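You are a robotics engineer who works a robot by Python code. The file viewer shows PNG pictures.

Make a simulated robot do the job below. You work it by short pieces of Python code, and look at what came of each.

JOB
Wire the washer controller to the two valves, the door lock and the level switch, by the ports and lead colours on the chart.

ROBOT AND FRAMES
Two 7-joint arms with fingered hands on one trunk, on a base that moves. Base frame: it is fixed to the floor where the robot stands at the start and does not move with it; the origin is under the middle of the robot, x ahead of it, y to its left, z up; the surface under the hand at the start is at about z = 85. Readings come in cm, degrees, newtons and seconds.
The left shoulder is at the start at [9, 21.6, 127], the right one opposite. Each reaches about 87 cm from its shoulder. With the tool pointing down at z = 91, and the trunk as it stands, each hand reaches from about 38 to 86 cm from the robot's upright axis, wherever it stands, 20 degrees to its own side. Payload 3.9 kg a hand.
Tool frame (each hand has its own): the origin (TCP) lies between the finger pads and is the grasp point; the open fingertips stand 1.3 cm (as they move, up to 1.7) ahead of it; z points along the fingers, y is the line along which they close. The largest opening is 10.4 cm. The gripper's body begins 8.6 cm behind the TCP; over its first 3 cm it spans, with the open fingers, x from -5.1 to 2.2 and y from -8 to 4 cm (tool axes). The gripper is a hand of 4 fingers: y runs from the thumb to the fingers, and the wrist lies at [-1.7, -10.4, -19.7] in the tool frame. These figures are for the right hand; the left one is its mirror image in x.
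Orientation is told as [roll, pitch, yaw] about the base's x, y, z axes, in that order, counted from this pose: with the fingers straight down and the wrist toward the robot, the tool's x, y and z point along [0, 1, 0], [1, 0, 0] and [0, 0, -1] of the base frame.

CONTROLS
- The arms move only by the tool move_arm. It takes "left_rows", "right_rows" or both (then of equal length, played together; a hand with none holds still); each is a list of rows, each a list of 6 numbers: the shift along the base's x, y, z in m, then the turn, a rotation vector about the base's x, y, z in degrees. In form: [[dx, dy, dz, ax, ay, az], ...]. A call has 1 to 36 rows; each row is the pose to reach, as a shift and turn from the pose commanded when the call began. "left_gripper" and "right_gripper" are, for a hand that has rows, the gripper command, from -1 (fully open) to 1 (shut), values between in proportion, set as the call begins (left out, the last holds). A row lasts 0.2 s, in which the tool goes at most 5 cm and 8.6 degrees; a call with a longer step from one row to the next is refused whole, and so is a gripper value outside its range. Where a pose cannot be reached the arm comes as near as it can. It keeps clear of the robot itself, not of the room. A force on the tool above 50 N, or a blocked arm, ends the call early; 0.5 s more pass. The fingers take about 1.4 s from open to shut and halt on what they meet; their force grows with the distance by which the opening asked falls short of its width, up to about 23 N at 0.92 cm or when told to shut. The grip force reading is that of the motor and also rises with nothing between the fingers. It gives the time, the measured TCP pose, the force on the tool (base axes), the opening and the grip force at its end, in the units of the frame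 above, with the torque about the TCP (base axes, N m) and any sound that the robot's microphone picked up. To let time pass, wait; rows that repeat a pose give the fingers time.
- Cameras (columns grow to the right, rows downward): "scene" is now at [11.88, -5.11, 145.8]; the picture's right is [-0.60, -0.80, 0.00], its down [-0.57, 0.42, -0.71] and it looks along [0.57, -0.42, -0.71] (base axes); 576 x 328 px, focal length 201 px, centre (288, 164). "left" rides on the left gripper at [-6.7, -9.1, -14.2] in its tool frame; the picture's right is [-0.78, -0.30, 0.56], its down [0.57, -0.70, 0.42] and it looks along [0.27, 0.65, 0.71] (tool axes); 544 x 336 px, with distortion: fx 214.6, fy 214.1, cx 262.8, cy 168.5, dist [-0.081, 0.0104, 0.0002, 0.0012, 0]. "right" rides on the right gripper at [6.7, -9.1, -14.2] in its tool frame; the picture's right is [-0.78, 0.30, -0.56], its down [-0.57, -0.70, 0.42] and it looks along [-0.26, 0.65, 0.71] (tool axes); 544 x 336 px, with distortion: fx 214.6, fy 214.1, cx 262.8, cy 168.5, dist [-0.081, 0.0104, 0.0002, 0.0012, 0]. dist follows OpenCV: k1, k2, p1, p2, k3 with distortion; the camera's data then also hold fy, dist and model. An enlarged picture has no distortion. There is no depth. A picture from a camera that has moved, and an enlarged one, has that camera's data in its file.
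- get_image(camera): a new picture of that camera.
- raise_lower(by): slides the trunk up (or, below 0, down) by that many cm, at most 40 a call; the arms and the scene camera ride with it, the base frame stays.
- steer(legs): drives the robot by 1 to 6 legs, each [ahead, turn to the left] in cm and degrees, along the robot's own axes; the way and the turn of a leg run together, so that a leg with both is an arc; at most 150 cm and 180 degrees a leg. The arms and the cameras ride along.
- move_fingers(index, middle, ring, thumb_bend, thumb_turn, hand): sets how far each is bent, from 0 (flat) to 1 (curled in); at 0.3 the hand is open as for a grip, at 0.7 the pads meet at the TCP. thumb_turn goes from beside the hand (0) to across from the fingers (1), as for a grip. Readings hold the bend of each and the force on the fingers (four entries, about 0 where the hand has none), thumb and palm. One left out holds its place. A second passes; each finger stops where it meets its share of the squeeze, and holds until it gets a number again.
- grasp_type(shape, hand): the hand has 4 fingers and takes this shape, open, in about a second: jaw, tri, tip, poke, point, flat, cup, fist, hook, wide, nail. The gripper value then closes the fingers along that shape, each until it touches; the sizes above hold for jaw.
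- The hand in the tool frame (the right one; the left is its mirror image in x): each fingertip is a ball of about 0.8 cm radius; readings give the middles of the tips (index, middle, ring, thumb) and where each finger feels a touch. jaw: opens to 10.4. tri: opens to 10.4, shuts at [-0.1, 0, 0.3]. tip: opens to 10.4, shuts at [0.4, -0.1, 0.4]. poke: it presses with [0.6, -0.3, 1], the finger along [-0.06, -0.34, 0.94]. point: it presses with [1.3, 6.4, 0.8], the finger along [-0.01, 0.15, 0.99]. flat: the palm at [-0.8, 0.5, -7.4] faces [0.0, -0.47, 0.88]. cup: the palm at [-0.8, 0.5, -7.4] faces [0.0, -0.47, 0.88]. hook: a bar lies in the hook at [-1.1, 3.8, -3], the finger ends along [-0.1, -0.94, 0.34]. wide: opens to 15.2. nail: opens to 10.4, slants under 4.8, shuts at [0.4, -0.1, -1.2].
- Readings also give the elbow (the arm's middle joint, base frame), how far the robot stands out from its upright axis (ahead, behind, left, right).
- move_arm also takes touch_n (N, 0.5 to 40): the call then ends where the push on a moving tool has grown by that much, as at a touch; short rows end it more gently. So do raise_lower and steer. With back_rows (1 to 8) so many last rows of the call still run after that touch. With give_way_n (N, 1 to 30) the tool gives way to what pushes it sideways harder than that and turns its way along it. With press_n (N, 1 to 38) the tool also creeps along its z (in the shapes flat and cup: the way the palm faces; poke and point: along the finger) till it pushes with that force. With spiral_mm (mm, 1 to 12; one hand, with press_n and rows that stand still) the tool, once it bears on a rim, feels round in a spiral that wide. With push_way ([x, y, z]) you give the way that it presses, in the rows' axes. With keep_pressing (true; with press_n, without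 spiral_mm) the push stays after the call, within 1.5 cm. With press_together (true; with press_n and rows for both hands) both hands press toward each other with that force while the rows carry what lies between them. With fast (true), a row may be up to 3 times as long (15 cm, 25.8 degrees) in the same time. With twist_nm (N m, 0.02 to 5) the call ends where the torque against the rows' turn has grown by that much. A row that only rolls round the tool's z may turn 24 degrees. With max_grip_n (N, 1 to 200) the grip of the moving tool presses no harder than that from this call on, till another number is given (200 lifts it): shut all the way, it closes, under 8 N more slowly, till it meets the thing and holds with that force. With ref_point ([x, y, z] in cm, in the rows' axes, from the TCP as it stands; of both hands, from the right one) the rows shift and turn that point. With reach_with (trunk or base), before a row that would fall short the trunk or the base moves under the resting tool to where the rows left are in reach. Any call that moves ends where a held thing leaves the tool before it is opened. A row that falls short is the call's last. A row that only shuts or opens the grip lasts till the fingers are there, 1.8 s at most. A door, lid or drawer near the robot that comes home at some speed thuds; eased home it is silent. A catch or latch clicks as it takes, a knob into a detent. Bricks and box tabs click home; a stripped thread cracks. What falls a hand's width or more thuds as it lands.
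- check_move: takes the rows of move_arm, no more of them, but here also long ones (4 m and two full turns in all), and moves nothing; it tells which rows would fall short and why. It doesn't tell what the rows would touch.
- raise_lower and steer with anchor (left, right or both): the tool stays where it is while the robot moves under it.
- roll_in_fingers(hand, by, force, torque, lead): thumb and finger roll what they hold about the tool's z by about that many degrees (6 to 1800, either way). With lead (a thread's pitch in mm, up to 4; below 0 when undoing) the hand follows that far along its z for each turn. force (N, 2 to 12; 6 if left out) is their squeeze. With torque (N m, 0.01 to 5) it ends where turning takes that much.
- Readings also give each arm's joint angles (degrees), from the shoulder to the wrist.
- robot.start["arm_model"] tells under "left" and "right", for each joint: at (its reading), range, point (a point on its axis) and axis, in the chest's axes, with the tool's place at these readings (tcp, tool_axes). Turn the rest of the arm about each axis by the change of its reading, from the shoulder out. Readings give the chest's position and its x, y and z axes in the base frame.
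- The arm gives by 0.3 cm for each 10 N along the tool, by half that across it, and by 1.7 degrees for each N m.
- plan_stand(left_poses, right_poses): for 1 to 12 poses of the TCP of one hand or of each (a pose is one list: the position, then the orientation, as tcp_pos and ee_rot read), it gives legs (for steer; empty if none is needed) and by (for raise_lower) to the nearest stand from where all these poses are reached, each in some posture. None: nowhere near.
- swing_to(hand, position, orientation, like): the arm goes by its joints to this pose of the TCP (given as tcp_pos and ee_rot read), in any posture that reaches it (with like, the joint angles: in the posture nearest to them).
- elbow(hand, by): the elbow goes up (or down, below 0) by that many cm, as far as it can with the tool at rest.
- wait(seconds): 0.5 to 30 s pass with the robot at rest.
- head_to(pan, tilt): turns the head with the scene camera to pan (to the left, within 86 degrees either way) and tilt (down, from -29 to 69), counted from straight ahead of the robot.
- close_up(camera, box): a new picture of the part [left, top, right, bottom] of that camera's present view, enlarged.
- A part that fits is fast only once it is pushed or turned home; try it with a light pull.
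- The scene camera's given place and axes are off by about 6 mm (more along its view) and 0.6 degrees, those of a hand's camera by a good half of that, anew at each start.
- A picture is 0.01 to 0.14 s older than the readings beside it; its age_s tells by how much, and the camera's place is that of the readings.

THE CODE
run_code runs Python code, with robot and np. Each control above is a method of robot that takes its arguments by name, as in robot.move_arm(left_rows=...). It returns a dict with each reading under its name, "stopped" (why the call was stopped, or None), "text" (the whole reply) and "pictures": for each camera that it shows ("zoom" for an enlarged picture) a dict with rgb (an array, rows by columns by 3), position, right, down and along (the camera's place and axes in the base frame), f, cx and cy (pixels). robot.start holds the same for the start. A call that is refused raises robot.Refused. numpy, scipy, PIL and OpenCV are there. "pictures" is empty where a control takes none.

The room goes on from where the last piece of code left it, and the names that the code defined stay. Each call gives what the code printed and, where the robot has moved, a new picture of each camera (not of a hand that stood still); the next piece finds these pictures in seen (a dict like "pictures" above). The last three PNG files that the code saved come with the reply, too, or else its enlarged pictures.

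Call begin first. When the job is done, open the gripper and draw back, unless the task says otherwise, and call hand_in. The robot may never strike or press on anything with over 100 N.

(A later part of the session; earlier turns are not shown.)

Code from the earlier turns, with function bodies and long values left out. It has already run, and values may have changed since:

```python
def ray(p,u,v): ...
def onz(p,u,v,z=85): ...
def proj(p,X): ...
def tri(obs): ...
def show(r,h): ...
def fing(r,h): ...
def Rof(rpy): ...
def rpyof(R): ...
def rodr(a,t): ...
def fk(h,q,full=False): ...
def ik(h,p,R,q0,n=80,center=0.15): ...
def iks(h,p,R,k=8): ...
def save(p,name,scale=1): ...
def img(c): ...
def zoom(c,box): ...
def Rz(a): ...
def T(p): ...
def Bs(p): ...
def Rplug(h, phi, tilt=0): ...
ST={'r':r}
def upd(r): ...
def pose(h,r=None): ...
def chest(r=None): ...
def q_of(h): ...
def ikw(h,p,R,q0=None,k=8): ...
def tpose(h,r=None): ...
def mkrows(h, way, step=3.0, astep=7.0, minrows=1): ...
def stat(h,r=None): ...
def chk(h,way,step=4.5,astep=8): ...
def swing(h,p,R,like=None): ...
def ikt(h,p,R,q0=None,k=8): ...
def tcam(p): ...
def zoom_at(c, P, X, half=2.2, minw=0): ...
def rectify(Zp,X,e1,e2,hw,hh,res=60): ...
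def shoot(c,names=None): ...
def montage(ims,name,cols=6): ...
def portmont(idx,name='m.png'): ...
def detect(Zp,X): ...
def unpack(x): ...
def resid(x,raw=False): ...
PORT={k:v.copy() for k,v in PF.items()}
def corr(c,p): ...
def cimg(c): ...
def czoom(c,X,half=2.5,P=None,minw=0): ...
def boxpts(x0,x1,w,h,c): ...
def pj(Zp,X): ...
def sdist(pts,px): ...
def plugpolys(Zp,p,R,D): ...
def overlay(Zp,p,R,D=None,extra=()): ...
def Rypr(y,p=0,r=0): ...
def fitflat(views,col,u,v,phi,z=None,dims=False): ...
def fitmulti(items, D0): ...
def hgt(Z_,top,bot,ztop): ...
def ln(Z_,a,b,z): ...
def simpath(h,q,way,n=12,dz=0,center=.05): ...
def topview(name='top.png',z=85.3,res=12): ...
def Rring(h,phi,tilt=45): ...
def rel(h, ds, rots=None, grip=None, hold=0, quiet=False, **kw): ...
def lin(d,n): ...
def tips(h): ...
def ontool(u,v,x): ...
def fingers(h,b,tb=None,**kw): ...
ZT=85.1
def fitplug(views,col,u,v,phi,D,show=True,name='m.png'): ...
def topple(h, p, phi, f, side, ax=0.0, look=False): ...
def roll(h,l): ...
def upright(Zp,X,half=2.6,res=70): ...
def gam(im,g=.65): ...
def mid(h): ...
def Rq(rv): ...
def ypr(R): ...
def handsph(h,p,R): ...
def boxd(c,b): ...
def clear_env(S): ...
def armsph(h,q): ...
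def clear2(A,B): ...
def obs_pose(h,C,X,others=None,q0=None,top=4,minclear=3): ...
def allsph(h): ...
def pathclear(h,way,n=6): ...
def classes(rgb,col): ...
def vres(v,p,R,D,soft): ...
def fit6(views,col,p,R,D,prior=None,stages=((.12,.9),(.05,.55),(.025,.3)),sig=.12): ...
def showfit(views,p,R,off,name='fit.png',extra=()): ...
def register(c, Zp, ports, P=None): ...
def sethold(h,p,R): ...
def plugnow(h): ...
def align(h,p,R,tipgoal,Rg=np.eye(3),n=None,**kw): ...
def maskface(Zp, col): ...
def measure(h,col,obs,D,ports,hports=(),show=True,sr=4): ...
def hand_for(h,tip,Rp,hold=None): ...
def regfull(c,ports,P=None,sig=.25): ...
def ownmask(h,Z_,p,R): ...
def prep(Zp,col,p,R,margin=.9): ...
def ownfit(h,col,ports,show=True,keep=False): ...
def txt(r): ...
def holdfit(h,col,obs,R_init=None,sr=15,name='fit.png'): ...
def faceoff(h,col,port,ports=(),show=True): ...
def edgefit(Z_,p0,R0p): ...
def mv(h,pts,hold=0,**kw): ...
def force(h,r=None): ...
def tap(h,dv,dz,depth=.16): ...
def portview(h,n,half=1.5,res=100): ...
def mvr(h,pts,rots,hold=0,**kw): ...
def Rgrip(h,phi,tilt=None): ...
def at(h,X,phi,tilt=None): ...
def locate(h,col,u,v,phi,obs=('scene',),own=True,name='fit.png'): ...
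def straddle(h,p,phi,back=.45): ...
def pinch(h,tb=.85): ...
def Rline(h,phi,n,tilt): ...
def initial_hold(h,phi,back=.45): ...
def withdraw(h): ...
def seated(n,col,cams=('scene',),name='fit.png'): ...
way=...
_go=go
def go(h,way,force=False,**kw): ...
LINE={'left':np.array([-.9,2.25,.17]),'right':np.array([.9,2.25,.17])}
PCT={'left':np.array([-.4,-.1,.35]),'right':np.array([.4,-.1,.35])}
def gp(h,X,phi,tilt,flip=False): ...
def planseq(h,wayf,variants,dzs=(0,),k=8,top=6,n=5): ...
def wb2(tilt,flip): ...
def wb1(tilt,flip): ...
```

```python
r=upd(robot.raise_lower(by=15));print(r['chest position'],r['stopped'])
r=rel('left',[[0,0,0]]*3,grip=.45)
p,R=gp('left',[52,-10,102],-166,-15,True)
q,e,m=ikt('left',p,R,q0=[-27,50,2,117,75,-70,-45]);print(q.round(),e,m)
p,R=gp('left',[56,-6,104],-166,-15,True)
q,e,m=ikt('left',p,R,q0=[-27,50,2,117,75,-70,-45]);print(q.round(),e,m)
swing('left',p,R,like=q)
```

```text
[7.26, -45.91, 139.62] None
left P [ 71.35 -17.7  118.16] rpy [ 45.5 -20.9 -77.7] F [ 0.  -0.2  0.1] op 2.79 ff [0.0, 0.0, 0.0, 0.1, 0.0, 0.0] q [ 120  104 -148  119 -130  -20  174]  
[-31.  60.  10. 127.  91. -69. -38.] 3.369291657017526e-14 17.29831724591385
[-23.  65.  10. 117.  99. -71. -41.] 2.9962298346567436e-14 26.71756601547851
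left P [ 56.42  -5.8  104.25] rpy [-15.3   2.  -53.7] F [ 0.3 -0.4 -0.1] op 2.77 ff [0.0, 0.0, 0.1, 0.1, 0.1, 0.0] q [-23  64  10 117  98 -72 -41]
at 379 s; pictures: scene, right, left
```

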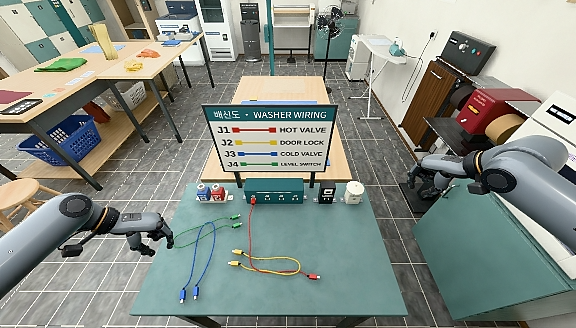

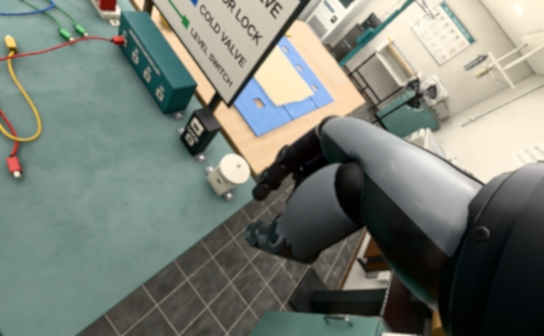

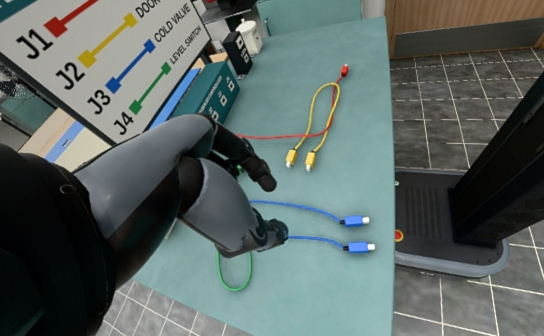

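```python
def pick(h,p,phi,tilt,flip=False,back=.1,g=.55,maxn=10,fine=False):
    rel(h,[[0,0,0]]*3,grip=g,quiet=True)
    X=np.array([p[0],p[1],ZT+3.6])-Rypr(phi)[:,0]*back
    go(h,[gp(h,X,phi,tilt,flip)],step=2.5,astep=6,hold=1,quiet=True)
    d=X-mid(h);print('err',d)
    r=rel(h,lin([d[0]*.6,d[1]*.6,-2.2+d[2]*.5],7),hold=1,touch_n=2.5,quiet=True)
    if r['stopped']: return r
    rel(h,[[0,0,0]]*4,grip=.67,quiet=True)
    r=rel(h,lin([0,0,-1.0],14),touch_n=1.3,quiet=True)
    if not r['stopped']: print('no touch')
    z=tips(h)[[0,3],2]
    if z.min()>86.3 and r['stopped']:
        r=rel(h,lin([0,0,-.6],10),touch_n=1.8,quiet=True);z=tips(h)[[0,3],2]
    rel(h,[[0,0,.08]],hold=1,quiet=True);print('tips z',z)
    r=rel(h,[[0,0,0]]*6,grip=1,max_grip_n=maxn);fing(r,h);return r
go('left',[gp('left',[53,-12,93],-166,-15,True)],hold=1)
p1,ph1=locate('left','blue',49.9,-12.1,-166)
```

```text
left P [ 53.59 -11.85  93.13] rpy [-15.5   2.  -54.4] F [ 0.1  0.2 -0.9] op 2.77 ff [0.1, 0.1, 0.0, 0.1, 0.0, 0.1] q [-21  56  -8 115  84 -60 -42]  
plug [ 50.03 -12.11  85.76] -165.8 cost 115
at 380 s; pictures: scene, left, fit.png
```

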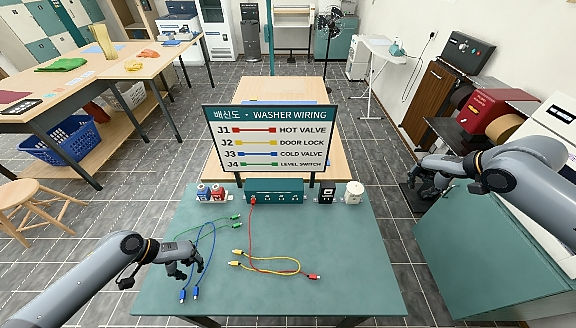

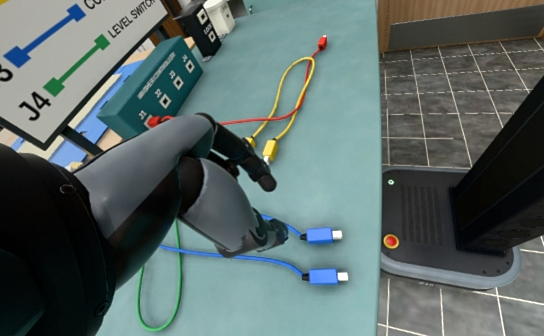

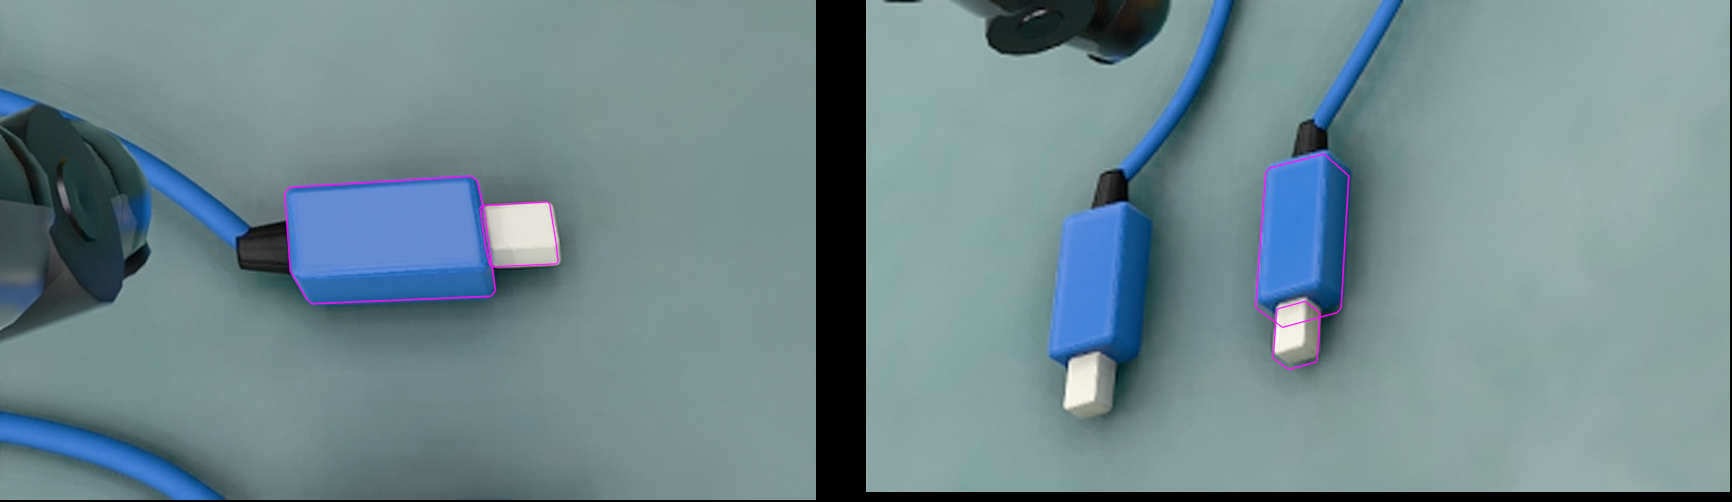

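```python
chk('left',wb2(-15,True))
pick('left',p1,ph1,-15,True)
rel('left',lin([0,0,3],4),hold=1);fing(ST['r'],'left')
```

```text
every row is in reach
left fingertips at the last pose, as now bent (base frame): [[63.1, -54.8, 86.1], [62.4, -50.9, 90.5], [62.8, -48.9, 90.7], [59.4, -52.2, 86.1]]
err [ 0.17 -0.06  0.1 ]
left P [ 50.74 -12.01  86.62] rpy [-15.3   1.3 -53.8] F [-0.3 -0.5  0.2] op 1.59 ff [0.0, 0.0, 0.0, 0.1, 0.0, 0.1] q [-23  51 -13 108  82 -56 -50] STOP stopped in row 3 (left hand): the held thing left the tool; the commanded pose is now the measured one
left P [ 50.61 -12.04  86.38] rpy [-15.3   1.5 -53.7] F [-0.6 -0.7  0.2] op 1.6 ff [0.1, 0.0, 0.0, 0.0, 0.5, 0.0] q [-22  51 -13 108  82 -55 -51] STOP stopped in row 9 (left hand): the force on the tool changed by as much as was asked; the commanded pose now lies on the row's line, as far along as the tool got
tips z [86.07 86.13]
left P [ 50.56 -11.93  86.45] rpy [-15.5   1.3 -53.8] F [0.  0.1 0. ] op 0.8 ff [9.3, 0.0, 0.0, 0.0, 9.3, 0.0] q [-22  51 -13 108  82 -55 -51]  
  bend [0.69, 1.0, 1.0, 0.66, 1.0] tips [[-0.78, 1.0, 0.31], [1.05, -0.33, -5.74], [2.99, -0.46, -6.46], [0.1, -1.27, 0.32]] ff [9.3, 0.0, 0.0, 0.0, 9.3, 0.0]
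left P [ 50.54 -11.92  89.33] rpy [-15.4   1.3 -53.8] F [-0.1 -0.   0.1] op 0.81 ff [9.3, 0.1, 0.1, 0.0, 9.4, 0.0] q [-25  54 -10 113  82 -56 -48]  
  bend [0.69, 1.0, 1.0, 0.66, 1.0] tips [[-0.78, 1.0, 0.31], [1.08, -0.25, -5.7], [2.99, -0.46, -6.46], [0.1, -1.27, 0.32]] ff [9.3, 0.1, 0.1, 0.0, 9.4, 0.0]
at 393 s; pictures: scene, left
```

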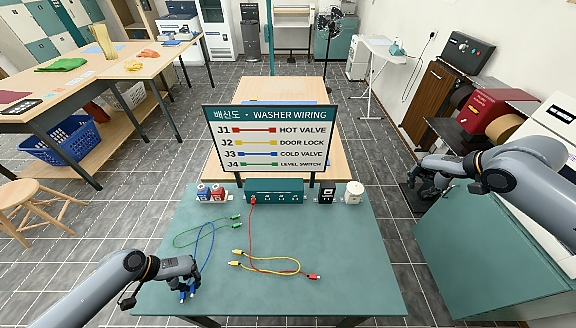

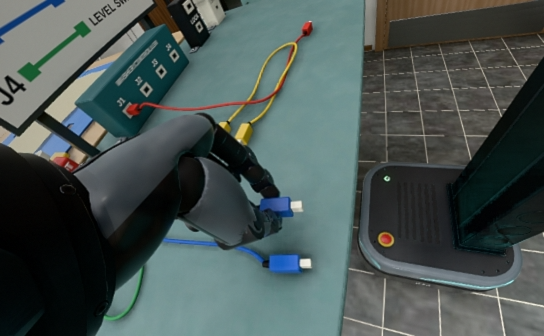

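```python
G=lambda X,phi:gp('left',X,phi,-15,True)
way=[G([58,-14,103],-150),G([70,-18,107],-130),G([79,-23,103],-110)]
pathclear('left',way);go('left',way,step=2.5,astep=6,hold=2);fing(ST['r'],'left')
save(czoom('left',[74,-12,88],12),'l.png',1.6)
```

```text
err 0.0 margin 16 hand-env 5.5 arm-env 17.5 other 46.0 q_end [ 16.  41. -29. 106.  31. -61.  47.]
left P [ 78.84 -22.56 103.22] rpy [-15.1   1.8   1.8] F [ 0.2 -0.3 -0.4] op 0.87 ff [9.5, 0.0, 0.0, 0.0, 9.6, 0.0] q [ 14  38 -26 106  29 -63  44]  
  bend [0.69, 1.0, 1.0, 0.66, 1.0] tips [[-0.78, 1.0, 0.31], [1.08, -0.25, -5.7], [2.99, -0.46, -6.46], [-0.06, -1.35, 0.18]] ff [9.5, 0.0, 0.0, 0.0, 9.6, 0.0]
at 397 s; pictures: scene, left, l.png
```

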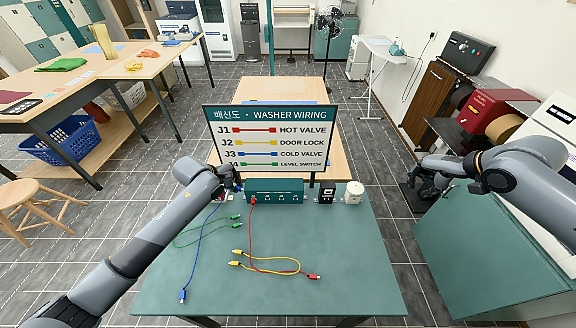

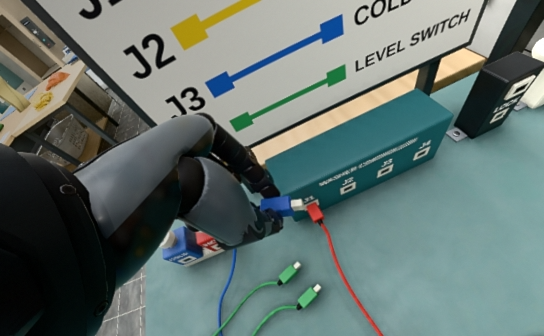

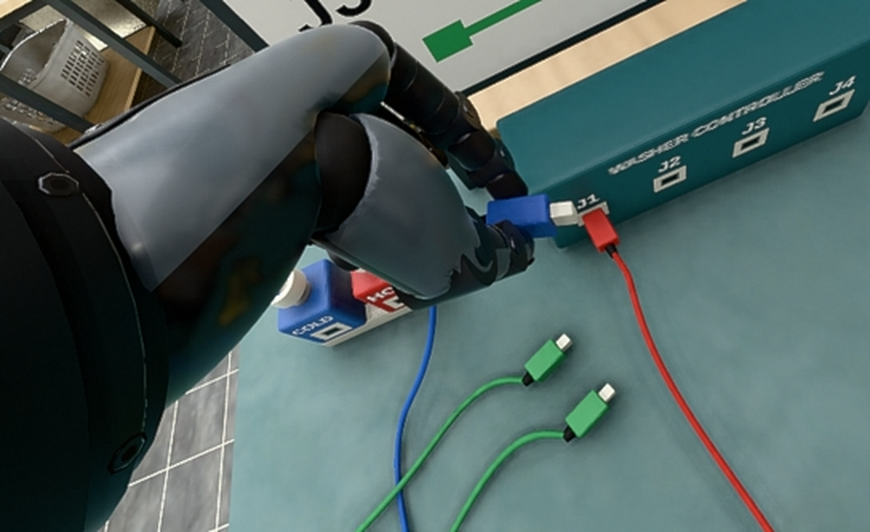

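```python
way=[G([80,-28,99],-115),G([77,-33,92],-125)]
pathclear('left',way);go('left',way,step=2,astep=6,hold=2);fing(ST['r'],'left')
topview()
```

```text
err 0.0 margin 39 hand-env 1.5 arm-env 15.8 other 40.1 q_end [ 18.  30. -42.  90.  28. -47.  36.]
left P [ 77.36 -32.47  92.32] rpy [-15.6   2.1 -12.9] F [ 0.1 -0.5 -0.5] op 0.87 ff [9.4, 0.0, 0.0, 0.1, 9.7, 0.0] q [ 17  28 -39  90  28 -49  33]  
  bend [0.69, 1.0, 1.0, 0.66, 1.0] tips [[-0.78, 1.0, 0.31], [1.08, -0.25, -5.7], [2.99, -0.46, -6.46], [0.07, -1.24, 0.26]] ff [9.4, 0.0, 0.0, 0.1, 9.7, 0.0]
at 400 s; pictures: scene, left, top.png
```

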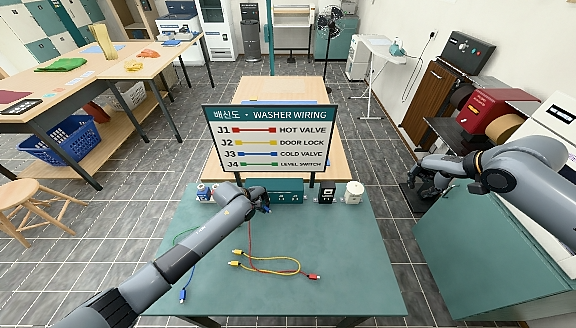

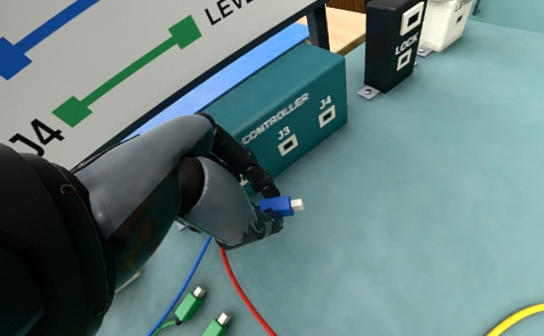

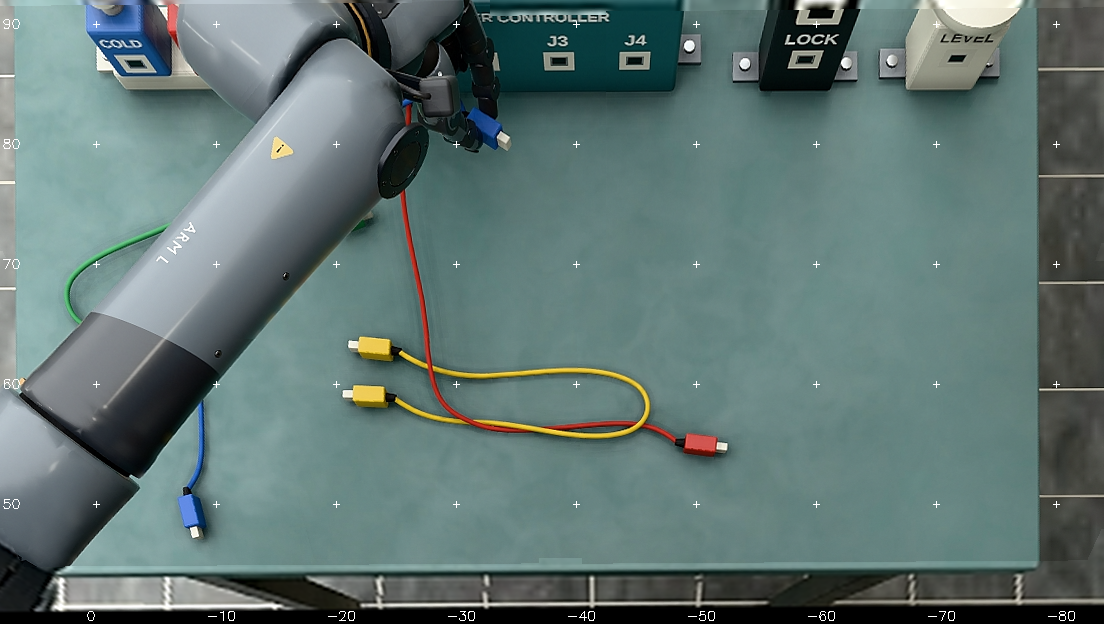

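```python
def place(h,X,phi,tilt,flip,lift=6,g=.5):
    way=[gp(h,[X[0],X[1],ZT+2.2],phi,tilt,flip)];pathclear(h,way);go(h,way,step=1.5,astep=5,quiet=True)
    r=rel(h,lin([0,0,-1.6],12),touch_n=1.5,quiet=True);print('down',mid(h))
    r=rel(h,[[0,0,.1]]*6,grip=g,quiet=True)
    r=rel(h,[[0,0,.3],[0,0,1],[0,0,2],[0,0,3.5],[0,0,lift]],hold=1)
place('left',[77.5,-35],-110,-15,True)
way=[G([72,-24,100],-130),G([58,-6,100],-166)];pathclear('left',way);go('left',way,hold=1)
topview()
```

```text
err 0.0 margin 40 hand-env 1.0 arm-env 14.4 other 37.5 q_end [ 14.  17. -39.  80.   6. -45.  53.]
left P [ 77.64 -34.69  86.26] rpy [-15.8   2.    2.1] F [-0.4 -0.1  1.3] op 0.91 ff [9.7, 0.1, 0.0, 0.0, 9.9, 0.1] q [ 14  15 -38  76   6 -43  51] STOP stopped in row 11 (left hand): the force on the tool changed by as much as was asked; the commanded pose now lies on the row's line, as far along as the tool got
down [ 77.58 -35.15  86.14]
left P [ 77.7  -34.64  92.37] rpy [-15.8   2.    2.1] F [ 0.1 -0.1 -1. ] op 2.87 ff [0.1, 0.0, 0.1, 0.1, 0.0, 0.0] q [ 14  18 -36  88   8 -54  50]  
err 0.0 margin 28 hand-env 2.3 arm-env 18.7 other 37.9 q_end [-15.  70.  -4. 110. 102. -63. -45.]
left P [ 58.57  -5.75 100.37] rpy [-15.1   2.  -53.6] F [-0.8 -0.  -0.7] op 2.87 ff [0.0, 0.0, 0.0, 0.0, 0.0, 0.0] q [-15  67  -1 110  99 -66 -44]
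at 410 s; pictures: scene, left, top.png
```

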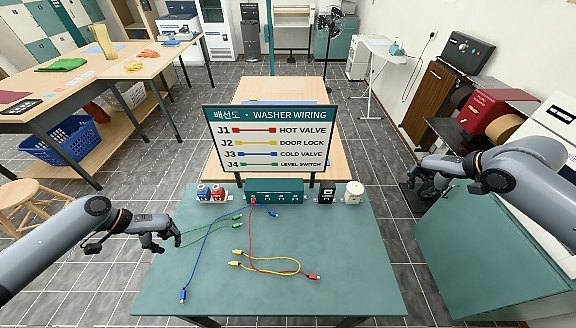

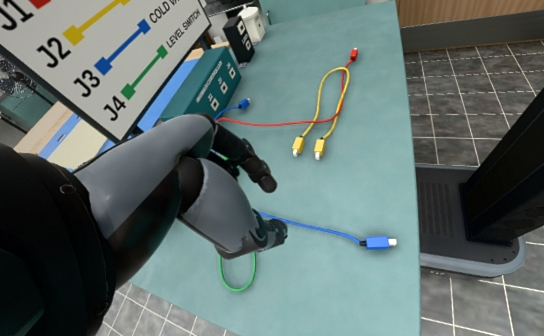

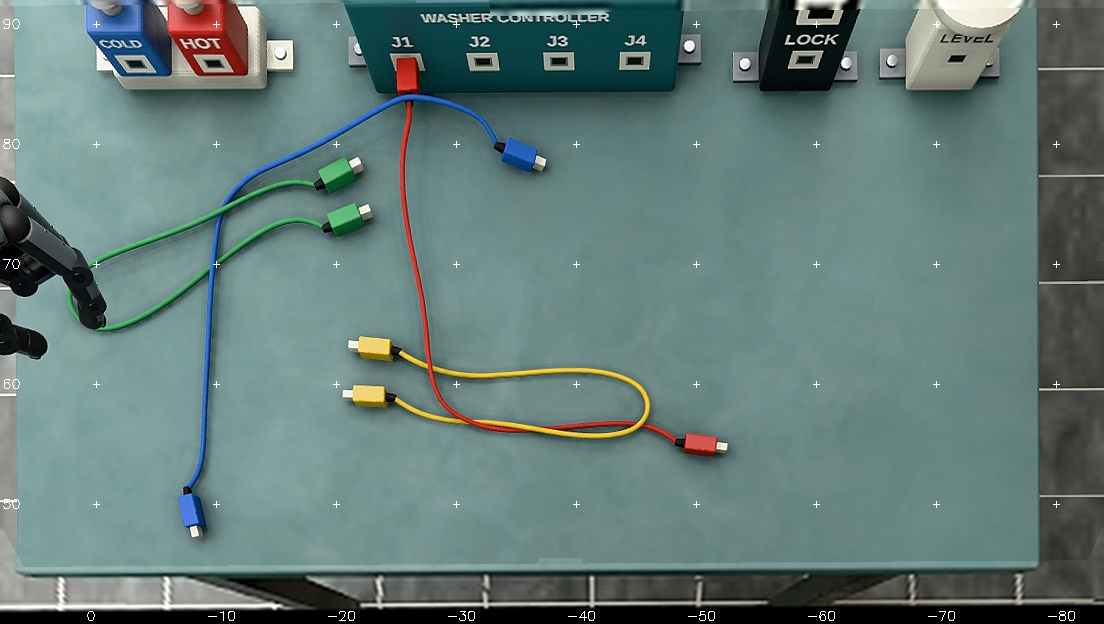

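```python
def wmove(h,a,pa,b_,pb,via=(),hz=92):
    def f(tilt,flip):
        W=[gp(h,[*a,hz],pa,tilt,flip),gp(h,[*a,86],pa,tilt,flip)]
        for X,ph in via: W.append(gp(h,X,ph,tilt,flip))
        return W+[gp(h,[*b_,87],pb,tilt,flip)]
    return f
VAR=[(t,f) for t in(-15,0,20) for f in(False,True)]
print('left g2');o=planseq('left',wmove('left',(73.1,-20.9),-67,(58.5,-15),-110),VAR,top=4)
print('right g2');o=planseq('right',wmove('right',(73.1,-20.9),-67,(58.5,-15),-110),VAR,top=4)
print('right g1');o=planseq('right',wmove('right',(77,-20),-64,(68,-58),-40),VAR,dzs=(0,-15),top=6)
print(q_of('left'),q_of('right'))
```

```text
left g2
35 (-15, True) 0 [ -1  23 -31  99 -15 -67  90] [-19  58 -37 109   5 -24  67]
33 (0, True) 0 [  2  10 -27  91 -30 -76  78] [-25  44 -31 110 -14 -35  60]
25 (20, True) 0 [  9   2 -28  77 -45 -85  73] [-25  37 -36 105 -45 -45  67]
4 (20, True) 0 [   5   -3  -11   94  130   82 -131] [ -26   36  -18  117  160   45 -141]
right g2
right g1
22 (-15, False) -15 [ 64   8 -76  77  29 -64  91] [ 47  80 -83 122  48 -24  51]
18 (0, False) -15 [ 62  -2 -73  69  18 -76  83] [ 34  77 -74 126  18 -34  63]
7 (20, False) -15 [ 73 -11 -86  56  22 -83  83] [ 51  75 -99 126 -15 -49  84]
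2 (-15, False) 0 [ 53  -5 -81  48  18 -45  92] [ 44  61 -98  89  -6  -3  99]
1 (0, False) -15 [ 108   -3 -116   53  -97   47  -91] [ 101   65 -131  118 -163   23  -79]
[-15.4  66.7  -1.1 110.   98.6 -65.7 -44.1] [-15.1  74.3  13.3 127.9  74.7 -60.7   4.4]
at 410 s; pictures: none, as the robot has not moved
```

```python
way=[G([66,-12,99],-120),G([72,-19,94],-67)];pathclear('left',way);go('left',way,hold=1)
p1,ph1=locate('left','green',73.2,-20.8,-67)
```

```text
err 0.0 margin 25 hand-env 7.7 arm-env 21.9 other 46.1 q_end [ -6.  17. -23. 104. -16. -68.  80.]
left P [ 71.64 -18.64  94.21] rpy [-15.3   2.1  44.8] F [-0.1  0.5  0.1] op 2.87 ff [0.0, 0.0, 0.1, 0.0, 0.1, 0.0] q [ -6  14 -21 104 -18 -67  77]  
plug [ 73.03 -21.21  86.33] -67.5 cost 390
at 414 s; pictures: scene, left, fit.png
```

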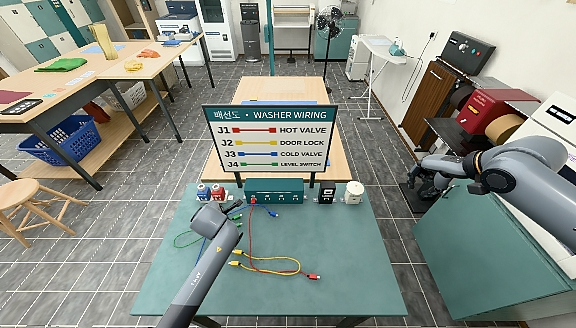

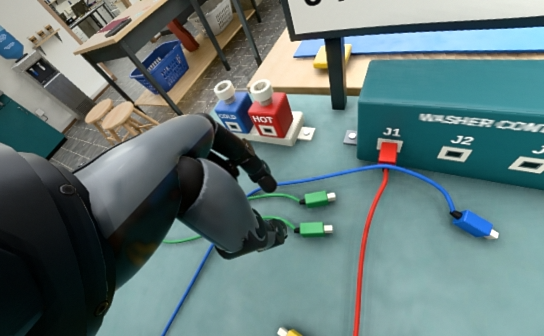

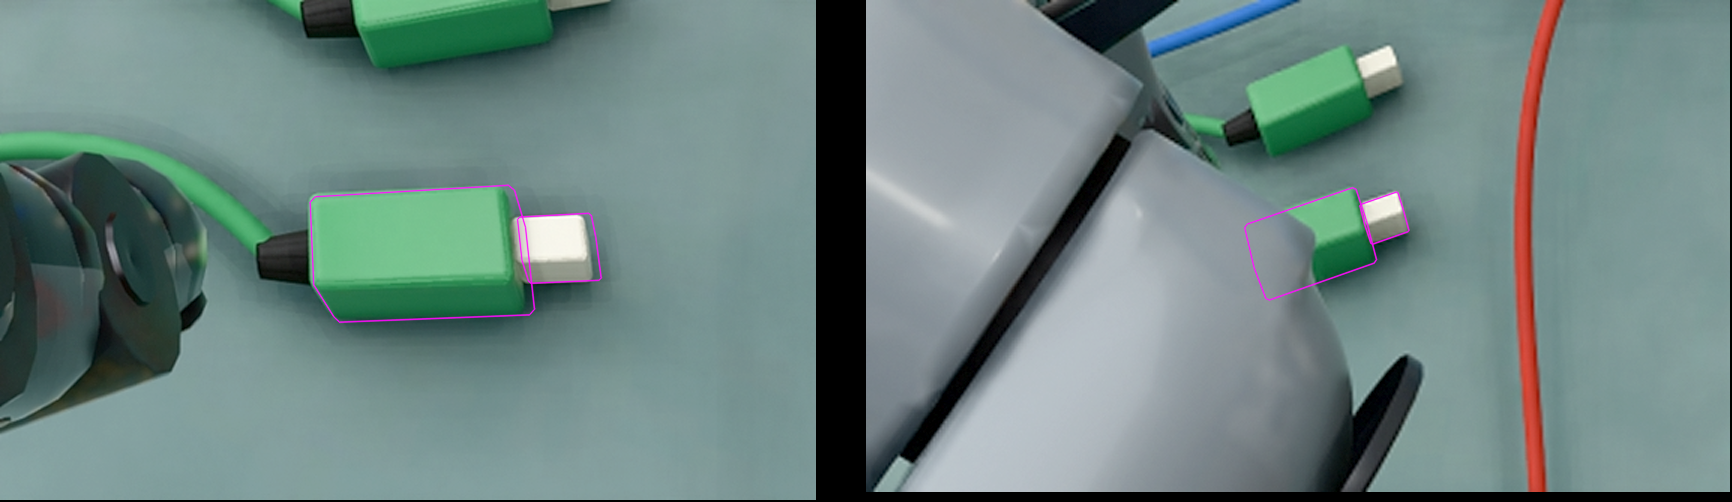

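```python
def pick(h,p,phi,tilt,flip=False,back=.1,g=.55,maxn=10,g2=.6):
    rel(h,[[0,0,0]]*3,grip=g,quiet=True)
    X=np.array([p[0],p[1],ZT+3.6])-Rypr(phi)[:,0]*back
    go(h,[gp(h,X,phi,tilt,flip)],step=2.5,astep=6,hold=1,quiet=True)
    d=X-mid(h);print('err',d)
    r=rel(h,lin([d[0]*.6,d[1]*.6,-2.2+d[2]*.5],7),hold=1,touch_n=2.5,quiet=True)
    if r['stopped'] and tips(h)[[0,3],2].min()>86.25: raise RuntimeError('touched early')
    r=rel(h,lin([0,0,-1.0],14),touch_n=1.5,quiet=True)
    z=tips(h)[[0,3],2]
    if z.min()>86.2:
        r=rel(h,lin([0,0,-.6],10),touch_n=1.8,quiet=True);z=tips(h)[[0,3],2]
    rel(h,[[0,0,.08]],hold=1,quiet=True);print('tips z',z)
    r=rel(h,[[0,0,0]]*7,grip=1,max_grip_n=maxn);fing(r,h);return r
p1,ph1=locate('left','green',73.2,-20.9,-67,obs=())
pick('left',p1,ph1,-15,True)
way=[G([72.5,-20.5,87],-70),G([69,-19.3,87],-82),G([64,-17,87],-98),G([59,-15.5,87.2],-110)]
go('left',way,step=1.2,astep=4,hold=1)
```

```text
plug [ 73.13 -21.04  85.9 ] -68.2 cost 28
err [-0.22  0.02  0.02]
left P [ 72.71 -20.48  86.29] rpy [-15.6   1.8  44.2] F [ 0.4 -0.6 -0.4] op 2.18 ff [0.0, 0.0, 0.0, 0.0, 0.2, 0.0] q [ -3  12 -24  86 -23 -55  85] STOP stopped in row 7 (left hand): the force on the tool changed by as much as was asked; the commanded pose now lies on the row's line, as far along as the tool got
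tips z [85.98 86.02]
left P [ 72.82 -20.35  86.42] rpy [-15.6   1.7  44.2] F [-0.  -0.1  0.2] op 0.91 ff [9.2, 0.1, 0.1, 0.0, 9.1, 0.0] q [ -3  13 -25  87 -22 -56  86]  
  bend [0.69, 1.0, 1.0, 0.66, 1.0] tips [[-0.81, 0.9, 0.43], [1.08, -0.32, -5.55], [3.05, -0.6, -6.34], [0.16, -1.51, 0.21]] ff [9.2, 0.1, 0.1, 0.0, 9.1, 0.0]
left P [ 58.95 -15.14  87.55] rpy [-15.6   1.9   2.1] F [-0.4 -0.6  0. ] op 0.95 ff [9.6, 0.0, 0.0, 0.0, 9.5, 0.0] q [-22  51 -30 111  12 -29  54]
at 426 s; pictures: scene, left, fit.png
```

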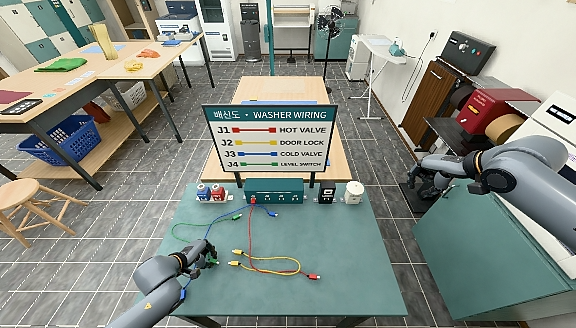

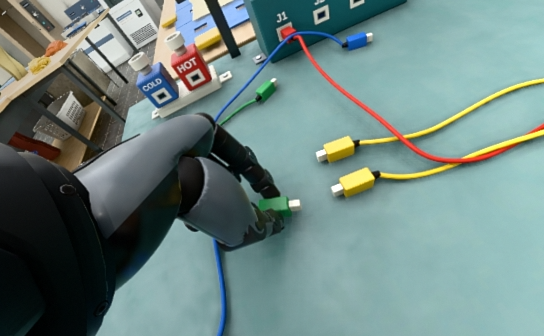

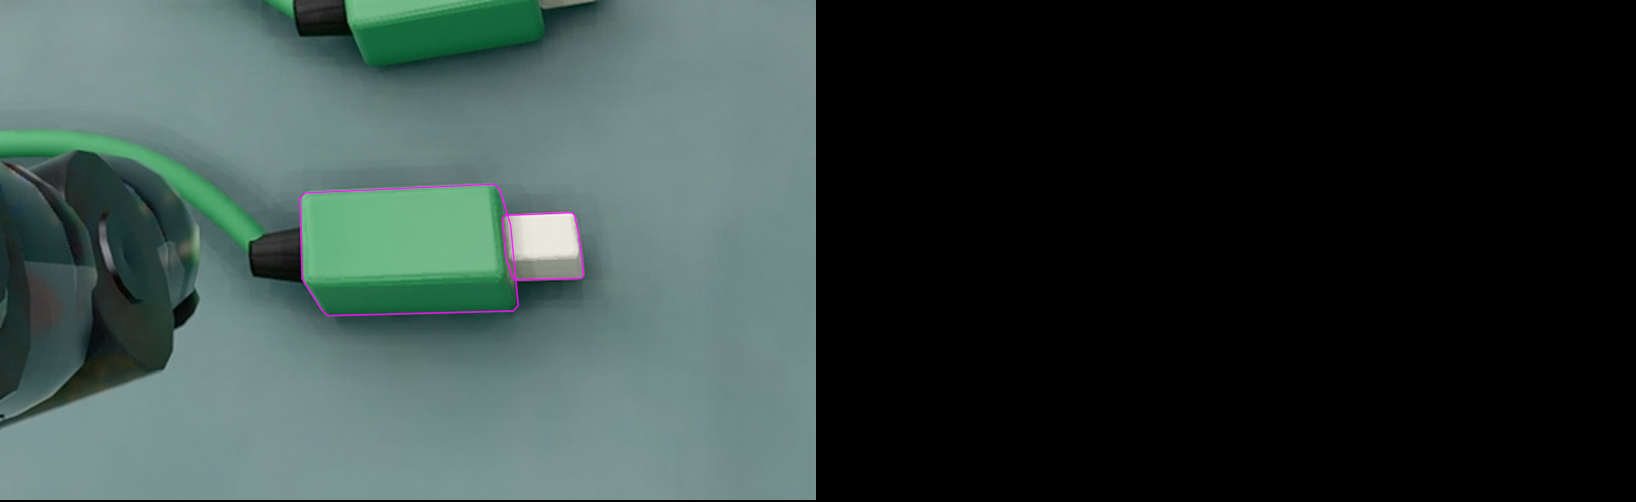

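```python
place('left',[57.5,-16],-112,-15,True)
way=[G([56,-4,98],-150),G([53,-7,94],-166)];pathclear('left',way);go('left',way,hold=1)
p1,ph1=locate('left','blue',49,-8.3,-166,obs=())
topview()
```

```text
err 0.0 margin 32 hand-env 1.4 arm-env 15.8 other 58.2 q_end [-23.  54. -32. 112.  10. -27.  55.]
left P [ 57.52 -15.46  86.22] rpy [-15.    1.9   0.1] F [ 0.6 -0.4 -0.2] op 1.03 ff [9.3, 0.1, 0.0, 0.1, 9.2, 0.0] q [-23  51 -32 110  11 -27  52] STOP stopped in row 10 (left hand): the force on the tool changed by as much as was asked; the commanded pose now lies on the row's line, as far along as the tool got
down [ 57.29 -15.94  86.01]
left P [ 57.78 -15.5   92.49] rpy [-15.    1.9   0.1] F [-0.4 -0.3  0.4] op 2.77 ff [0.1, 0.1, 0.0, 0.0, 0.0, 0.1] q [-26  58 -27 122  14 -33  54]  
err 0.0 margin 22 hand-env 7.3 arm-env 21.7 other 59.6 q_end [  38.   95. -100.  101.  -11.   31.   71.]
left P [53.1  -6.95 94.05] rpy [-15.4   1.8 -53.8] F [ 0.3 -0.4 -0.5] op 2.77 ff [0.1, 0.0, 0.0, 0.1, 0.1, 0.0] q [-22  68  -8 111  99 -55 -50]  
plug [48.89 -8.21 85.9 ] -168.7 cost 38
at 436 s; pictures: scene, left, fit.png, top.png
```

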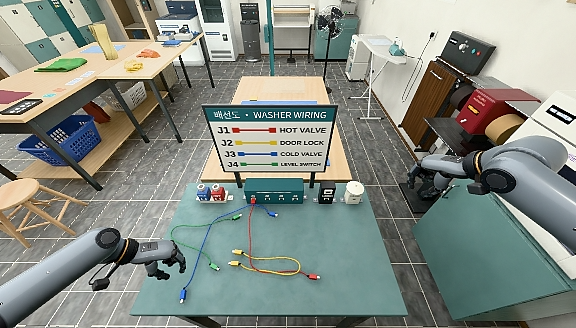

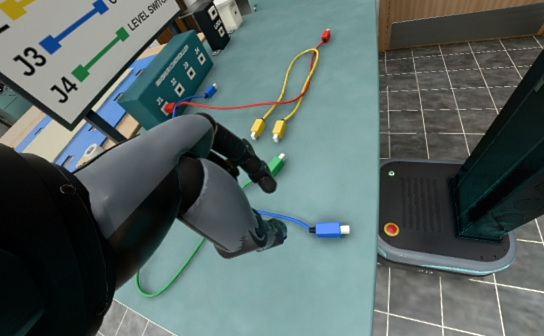

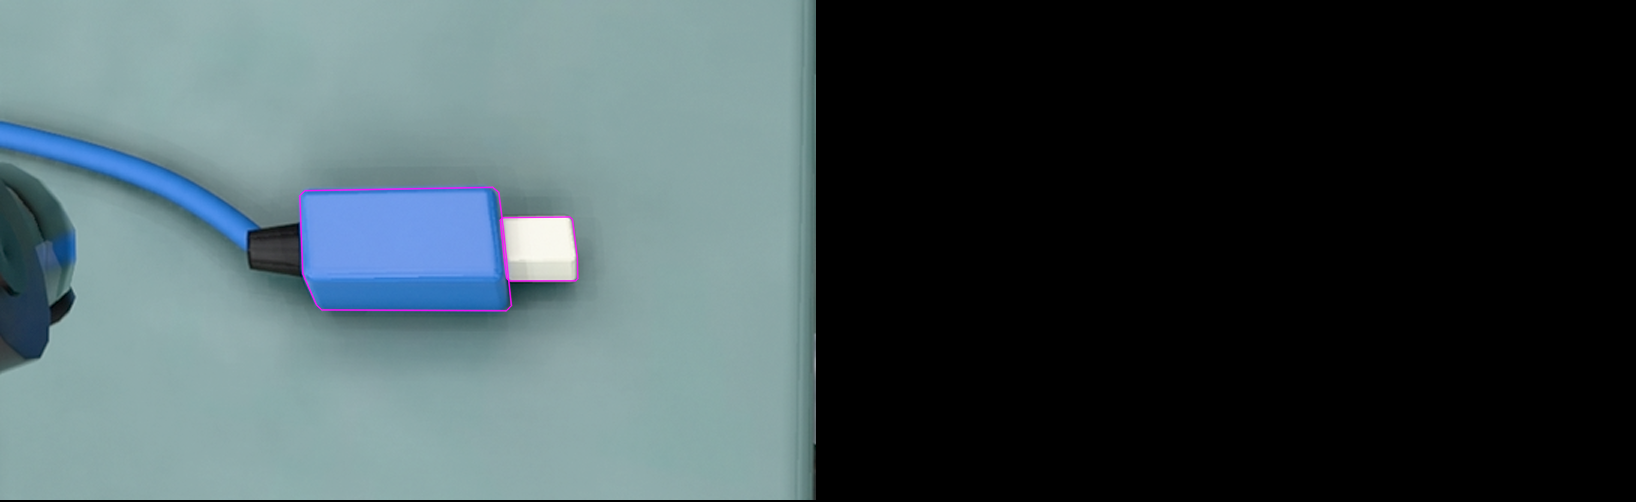

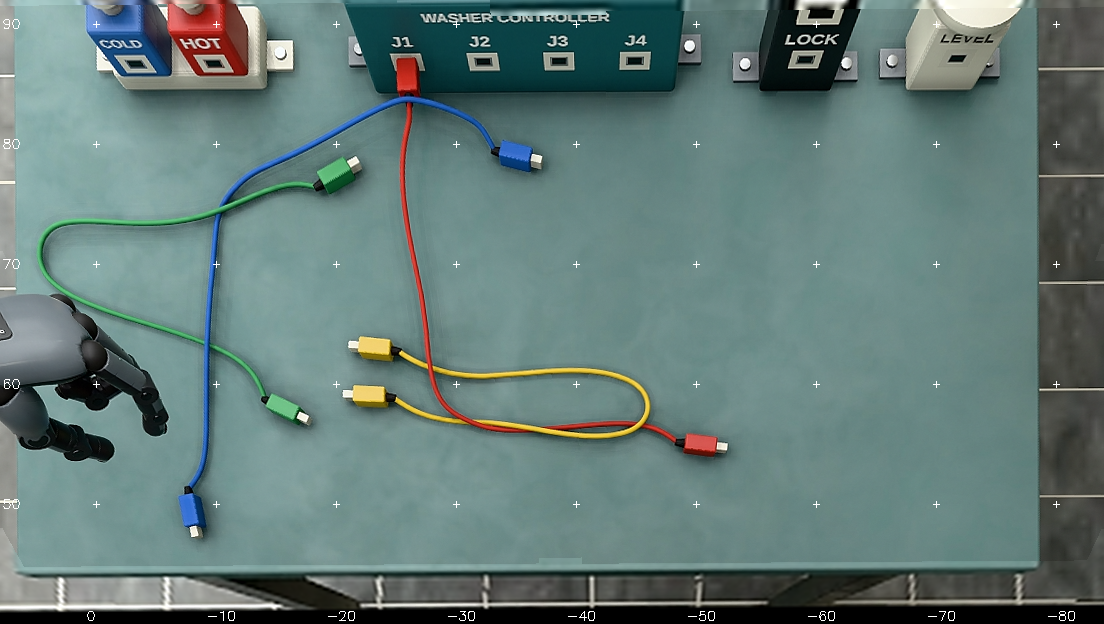

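```python
pick('left',p1,ph1,-15,True)
way=[G([50.5,-8.6,90],-165),G([58,-12,100],-140),G([66,-22,102],-100),G([70,-29,95],-70),G([70,-31.5,90],-60)]
pathclear('left',way);go('left',way,step=2.2,astep=6,hold=2);fing(ST['r'],'left')
```

```text
err [ 0.1   0.03 -0.16]
left P [49.6  -7.77 86.26] rpy [-15.4   1.8 -56.8] F [0.4 1.1 1.6] op 2.3 ff [0.0, 0.1, 0.0, 0.0, 0.4, 0.0] q [-20  60 -16 103  94 -53 -60] STOP stopped in row 8 (left hand): the force on the tool changed by as much as was asked; the commanded pose now lies on the row's line, as far along as the tool got
tips z [86.05 86.05]
left P [49.68 -7.94 86.52] rpy [-15.4   1.7 -56.9] F [ 0.  -0.3  0.3] op 0.58 ff [10.4, 0.0, 0.1, 0.1, 10.5, 0.1] q [-20  60 -16 103  94 -53 -59]  
  bend [0.68, 0.99, 1.0, 0.67, 1.0] tips [[-0.85, 0.93, 0.37], [1.12, -0.28, -5.46], [3.0, -0.65, -6.37], [0.17, -1.26, 0.24]] ff [10.4, 0.0, 0.1, 0.1, 10.5, 0.1]
err 0.0 margin 13 hand-env 1.0 arm-env 15.4 other 34.2 q_end [ -1.   8. -39.  91. -32. -74. 102.]
left P [ 69.31 -31.16  90.05] rpy [-15.3   2.2  51.9] F [ 0.1 -0.3 -0.2] op 0.59 ff [10.8, 0.1, 0.0, 0.0, 10.7, 0.1] q [  1  13 -43  92 -27 -76 107]  
  bend [0.68, 1.0, 1.0, 0.67, 1.0] tips [[-0.85, 0.93, 0.37], [1.1, -0.21, -5.68], [2.95, -0.42, -6.55], [0.0, -1.32, 0.31]] ff [10.8, 0.1, 0.0, 0.0, 10.7, 0.1]
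at 450 s; pictures: scene, left
```

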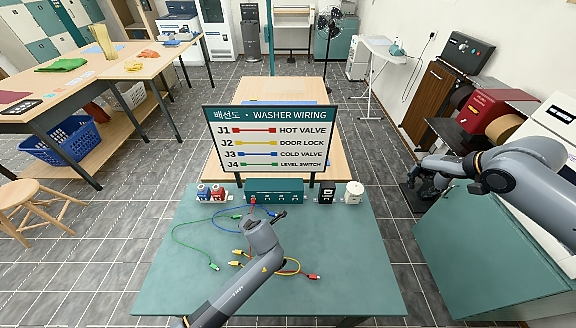

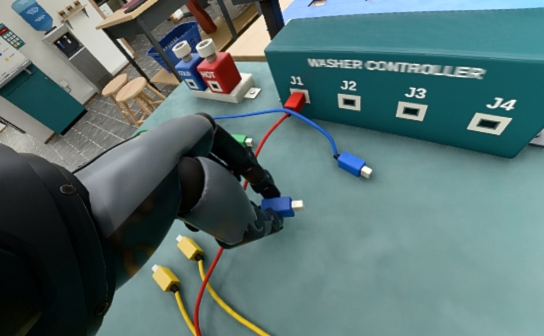

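```python
place('left',[70,-32],-62,-15,True)
way=[G([68,-20,102],-100),G([66,4,104],-140)];pathclear('left',way);go('left',way,hold=1)
topview()
```

```text
err 0.0 margin 33 hand-env 1.4 arm-env 15.8 other 34.4 q_end [  1.  10. -42.  87. -30. -71. 106.]
left P [ 70.11 -31.6   86.4 ] rpy [-15.6   1.8  50.1] F [-0.4  0.6  0.9] op 0.59 ff [10.7, 0.0, 0.0, 0.1, 10.8, 0.1] q [  3  12 -44  84 -28 -70 110] STOP stopped in row 11 (left hand): the force on the tool changed by as much as was asked; the commanded pose now lies on the row's line, as far along as the tool got
down [ 70.37 -32.08  86.19]
left P [ 69.91 -31.61  92.56] rpy [-15.6   1.8  50.1] F [ 0.6 -1.2  0. ] op 2.58 ff [0.0, 0.0, 0.1, 0.1, 0.1, 0.1] q [  1  12 -42  96 -27 -78 102]  
err 0.0 margin 18 hand-env 8.0 arm-env 21.7 other 35.9 q_end [ -7.  74.  -2.  94. 104. -58. -31.]
left P [ 66.54   4.49 104.22] rpy [-15.4   2.1 -28. ] F [ 0.4 -0.7 -0.5] op 2.58 ff [0.0, 0.0, 0.0, 0.0, 0.1, 0.1] q [ -7  72  -1  94 103 -60 -31]
at 460 s; pictures: scene, left, top.png
```

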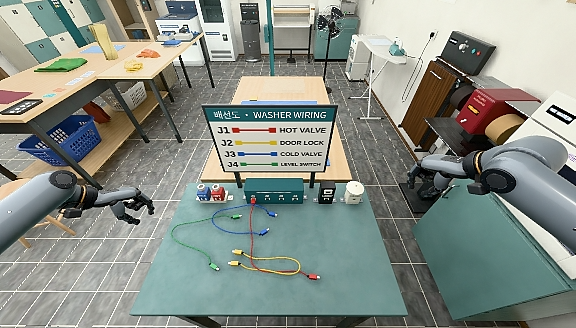

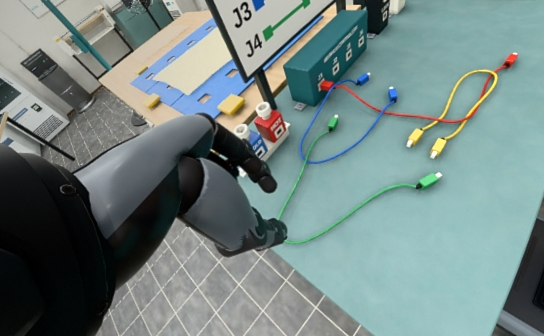

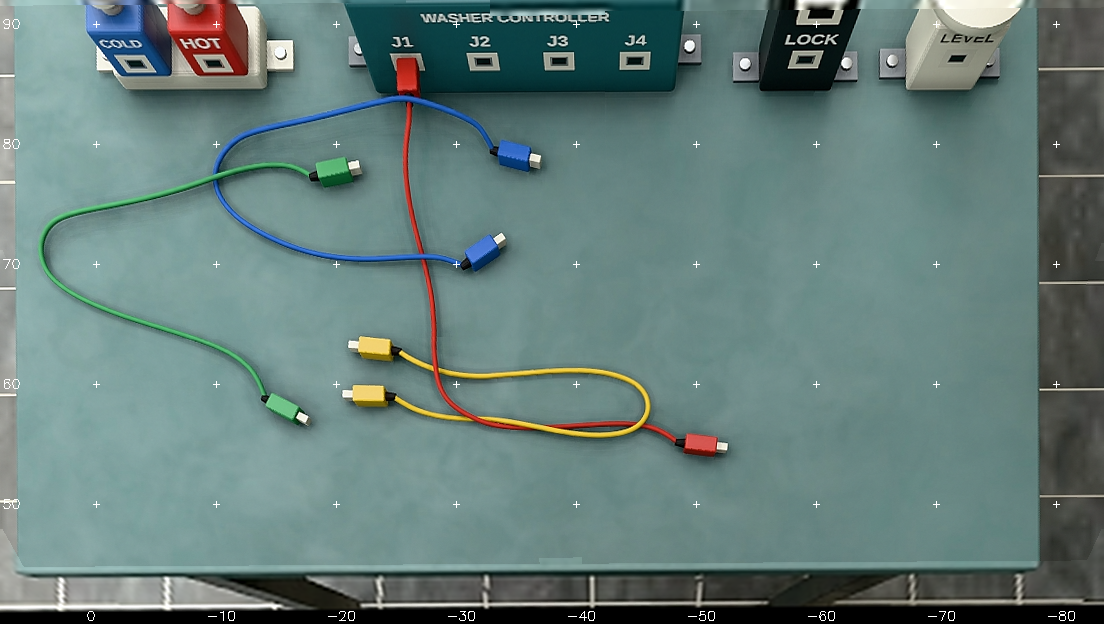

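```python
VAR=[(t,f) for t in(-15,0,20,35) for f in(False,True)]
print('right g1');o=planseq('right',wmove('right',(77,-19.5),-82,(65,-62),-35,via=[([72,-35,108],-70),([68,-55,100],-45)]),VAR,dzs=(-15,-8),top=4)
print('right g2');o2=planseq('right',wmove('right',(57.6,-16),-118,(70,-73),0,via=[([62,-35,112],-70),([66,-70,105],-20)]),VAR,dzs=(-15,-8,0),top=4)
print('left g2');o3=planseq('left',wmove('left',(57.6,-16),-118,(70,-73),-10,via=[([62,-35,112],-70),([66,-70,105],-20)]),[(t,False) for t in(20,35,46)],dzs=(-15,-8),top=4)
```

```text
right g1
13 (-15, False) -8 [ 57  -4 -76  60  16 -68 107] [ 23  75 -63 116  60 -24  22]
9 (-15, False) -15 [ 58  -2 -68  70  16 -78 101] [  7  72 -35 124  66 -41  15]
8 (0, False) -15 [  97   -8  -99   42 -113   68  -84] [  81   85 -113  117 -134   13 -131]
3 (0, False) -15 [ 69  -9 -77  58  23 -85  99] [ 19  84 -60 129  24 -28  48]
right g2
6 (0, True) -8 [ 71  -6 -90  40 -53  60  91] [  75   49 -110   74 -101   85  -22]
6 (20, True) 0 [ 58   0 -95  47 -43  39  62] [  63   23 -112   26  -91   92  -54]
0 (20, True) 0 [ 46  -3 -71  43 -75  50  69] [  62   23 -107   26  -96   93  -54]
0 (0, True) -15 [ 76   0 -83  50 -58  62 100] [  83   56 -110   83  -98   90  -23]
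left g2
16 (20, False) -15 [ 69  71 -97  88 -57  99   9] [  96   -5 -126   56  -26   -4  131]
15 (20, False) -8 [  52   65  -74   99  116 -100 -151] [ 56  -8 -87  53  26 -22  18]
14 (35, False) -8 [  61   60 -100   69  -50  101  -10] [  70   -7 -114   49  -26  -20   92]
13 (20, False) -8 [ 60  64 -93  79 -62  96   6] [  78  -10 -119   39  -41    1  129]
at 460 s; pictures: none, as the robot has not moved
```

```python
r=upd(robot.raise_lower(by=-8));print(r['chest position'],r['stopped'],tpose('left')[0],tpose('right')[0])
upd(robot.grasp_type(shape='tip',hand='right'));r=rel('right',[[0,0,0]]*4,grip=.5);fing(r,'right')
GR=lambda X,phi:gp('right',X,phi,-15,False)
way=[GR([68,-55,104],-45),GR([72,-35,102],-70),GR([74,-21,95],-82)]
pathclear('right',way);chk('right',way)
```

```text
[7.16, -45.87, 132.0] None [66.44  4.37 96.37] [ 67.97 -77.87 109.29]
right P [ 67.92 -77.99 109.12] rpy [ 0.  -0.1 25.1] F [ 0.2  0.  -0.1] op 2.59 ff [0.1, 0.0, 0.0, 0.0, 0.0, 0.0] q [-15  74  13 128  74 -61   4]  
  bend [0.6, 0.93, 0.95, 0.61, 1.0] tips [[0.86, 2.02, 0.43], [-1.08, -0.32, -4.62], [-3.01, -0.72, -5.37], [0.04, -2.2, 0.3]] ff [0.1, 0.0, 0.0, 0.0, 0.0, 0.0]
err 0.0 margin 10 hand-env 5.6 arm-env 20.7 other 17.9 q_end [ 48.  -2. -69.  74.   7. -78. 101.]
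every row is in reach
right fingertips at the last pose, as now bent (base frame): [[67.2, -41.6, 95.1], [63.7, -43.3, 99.4], [62.3, -44.9, 99.7], [63.1, -40.3, 95.1]]
at 464 s; pictures: scene, right, left
```

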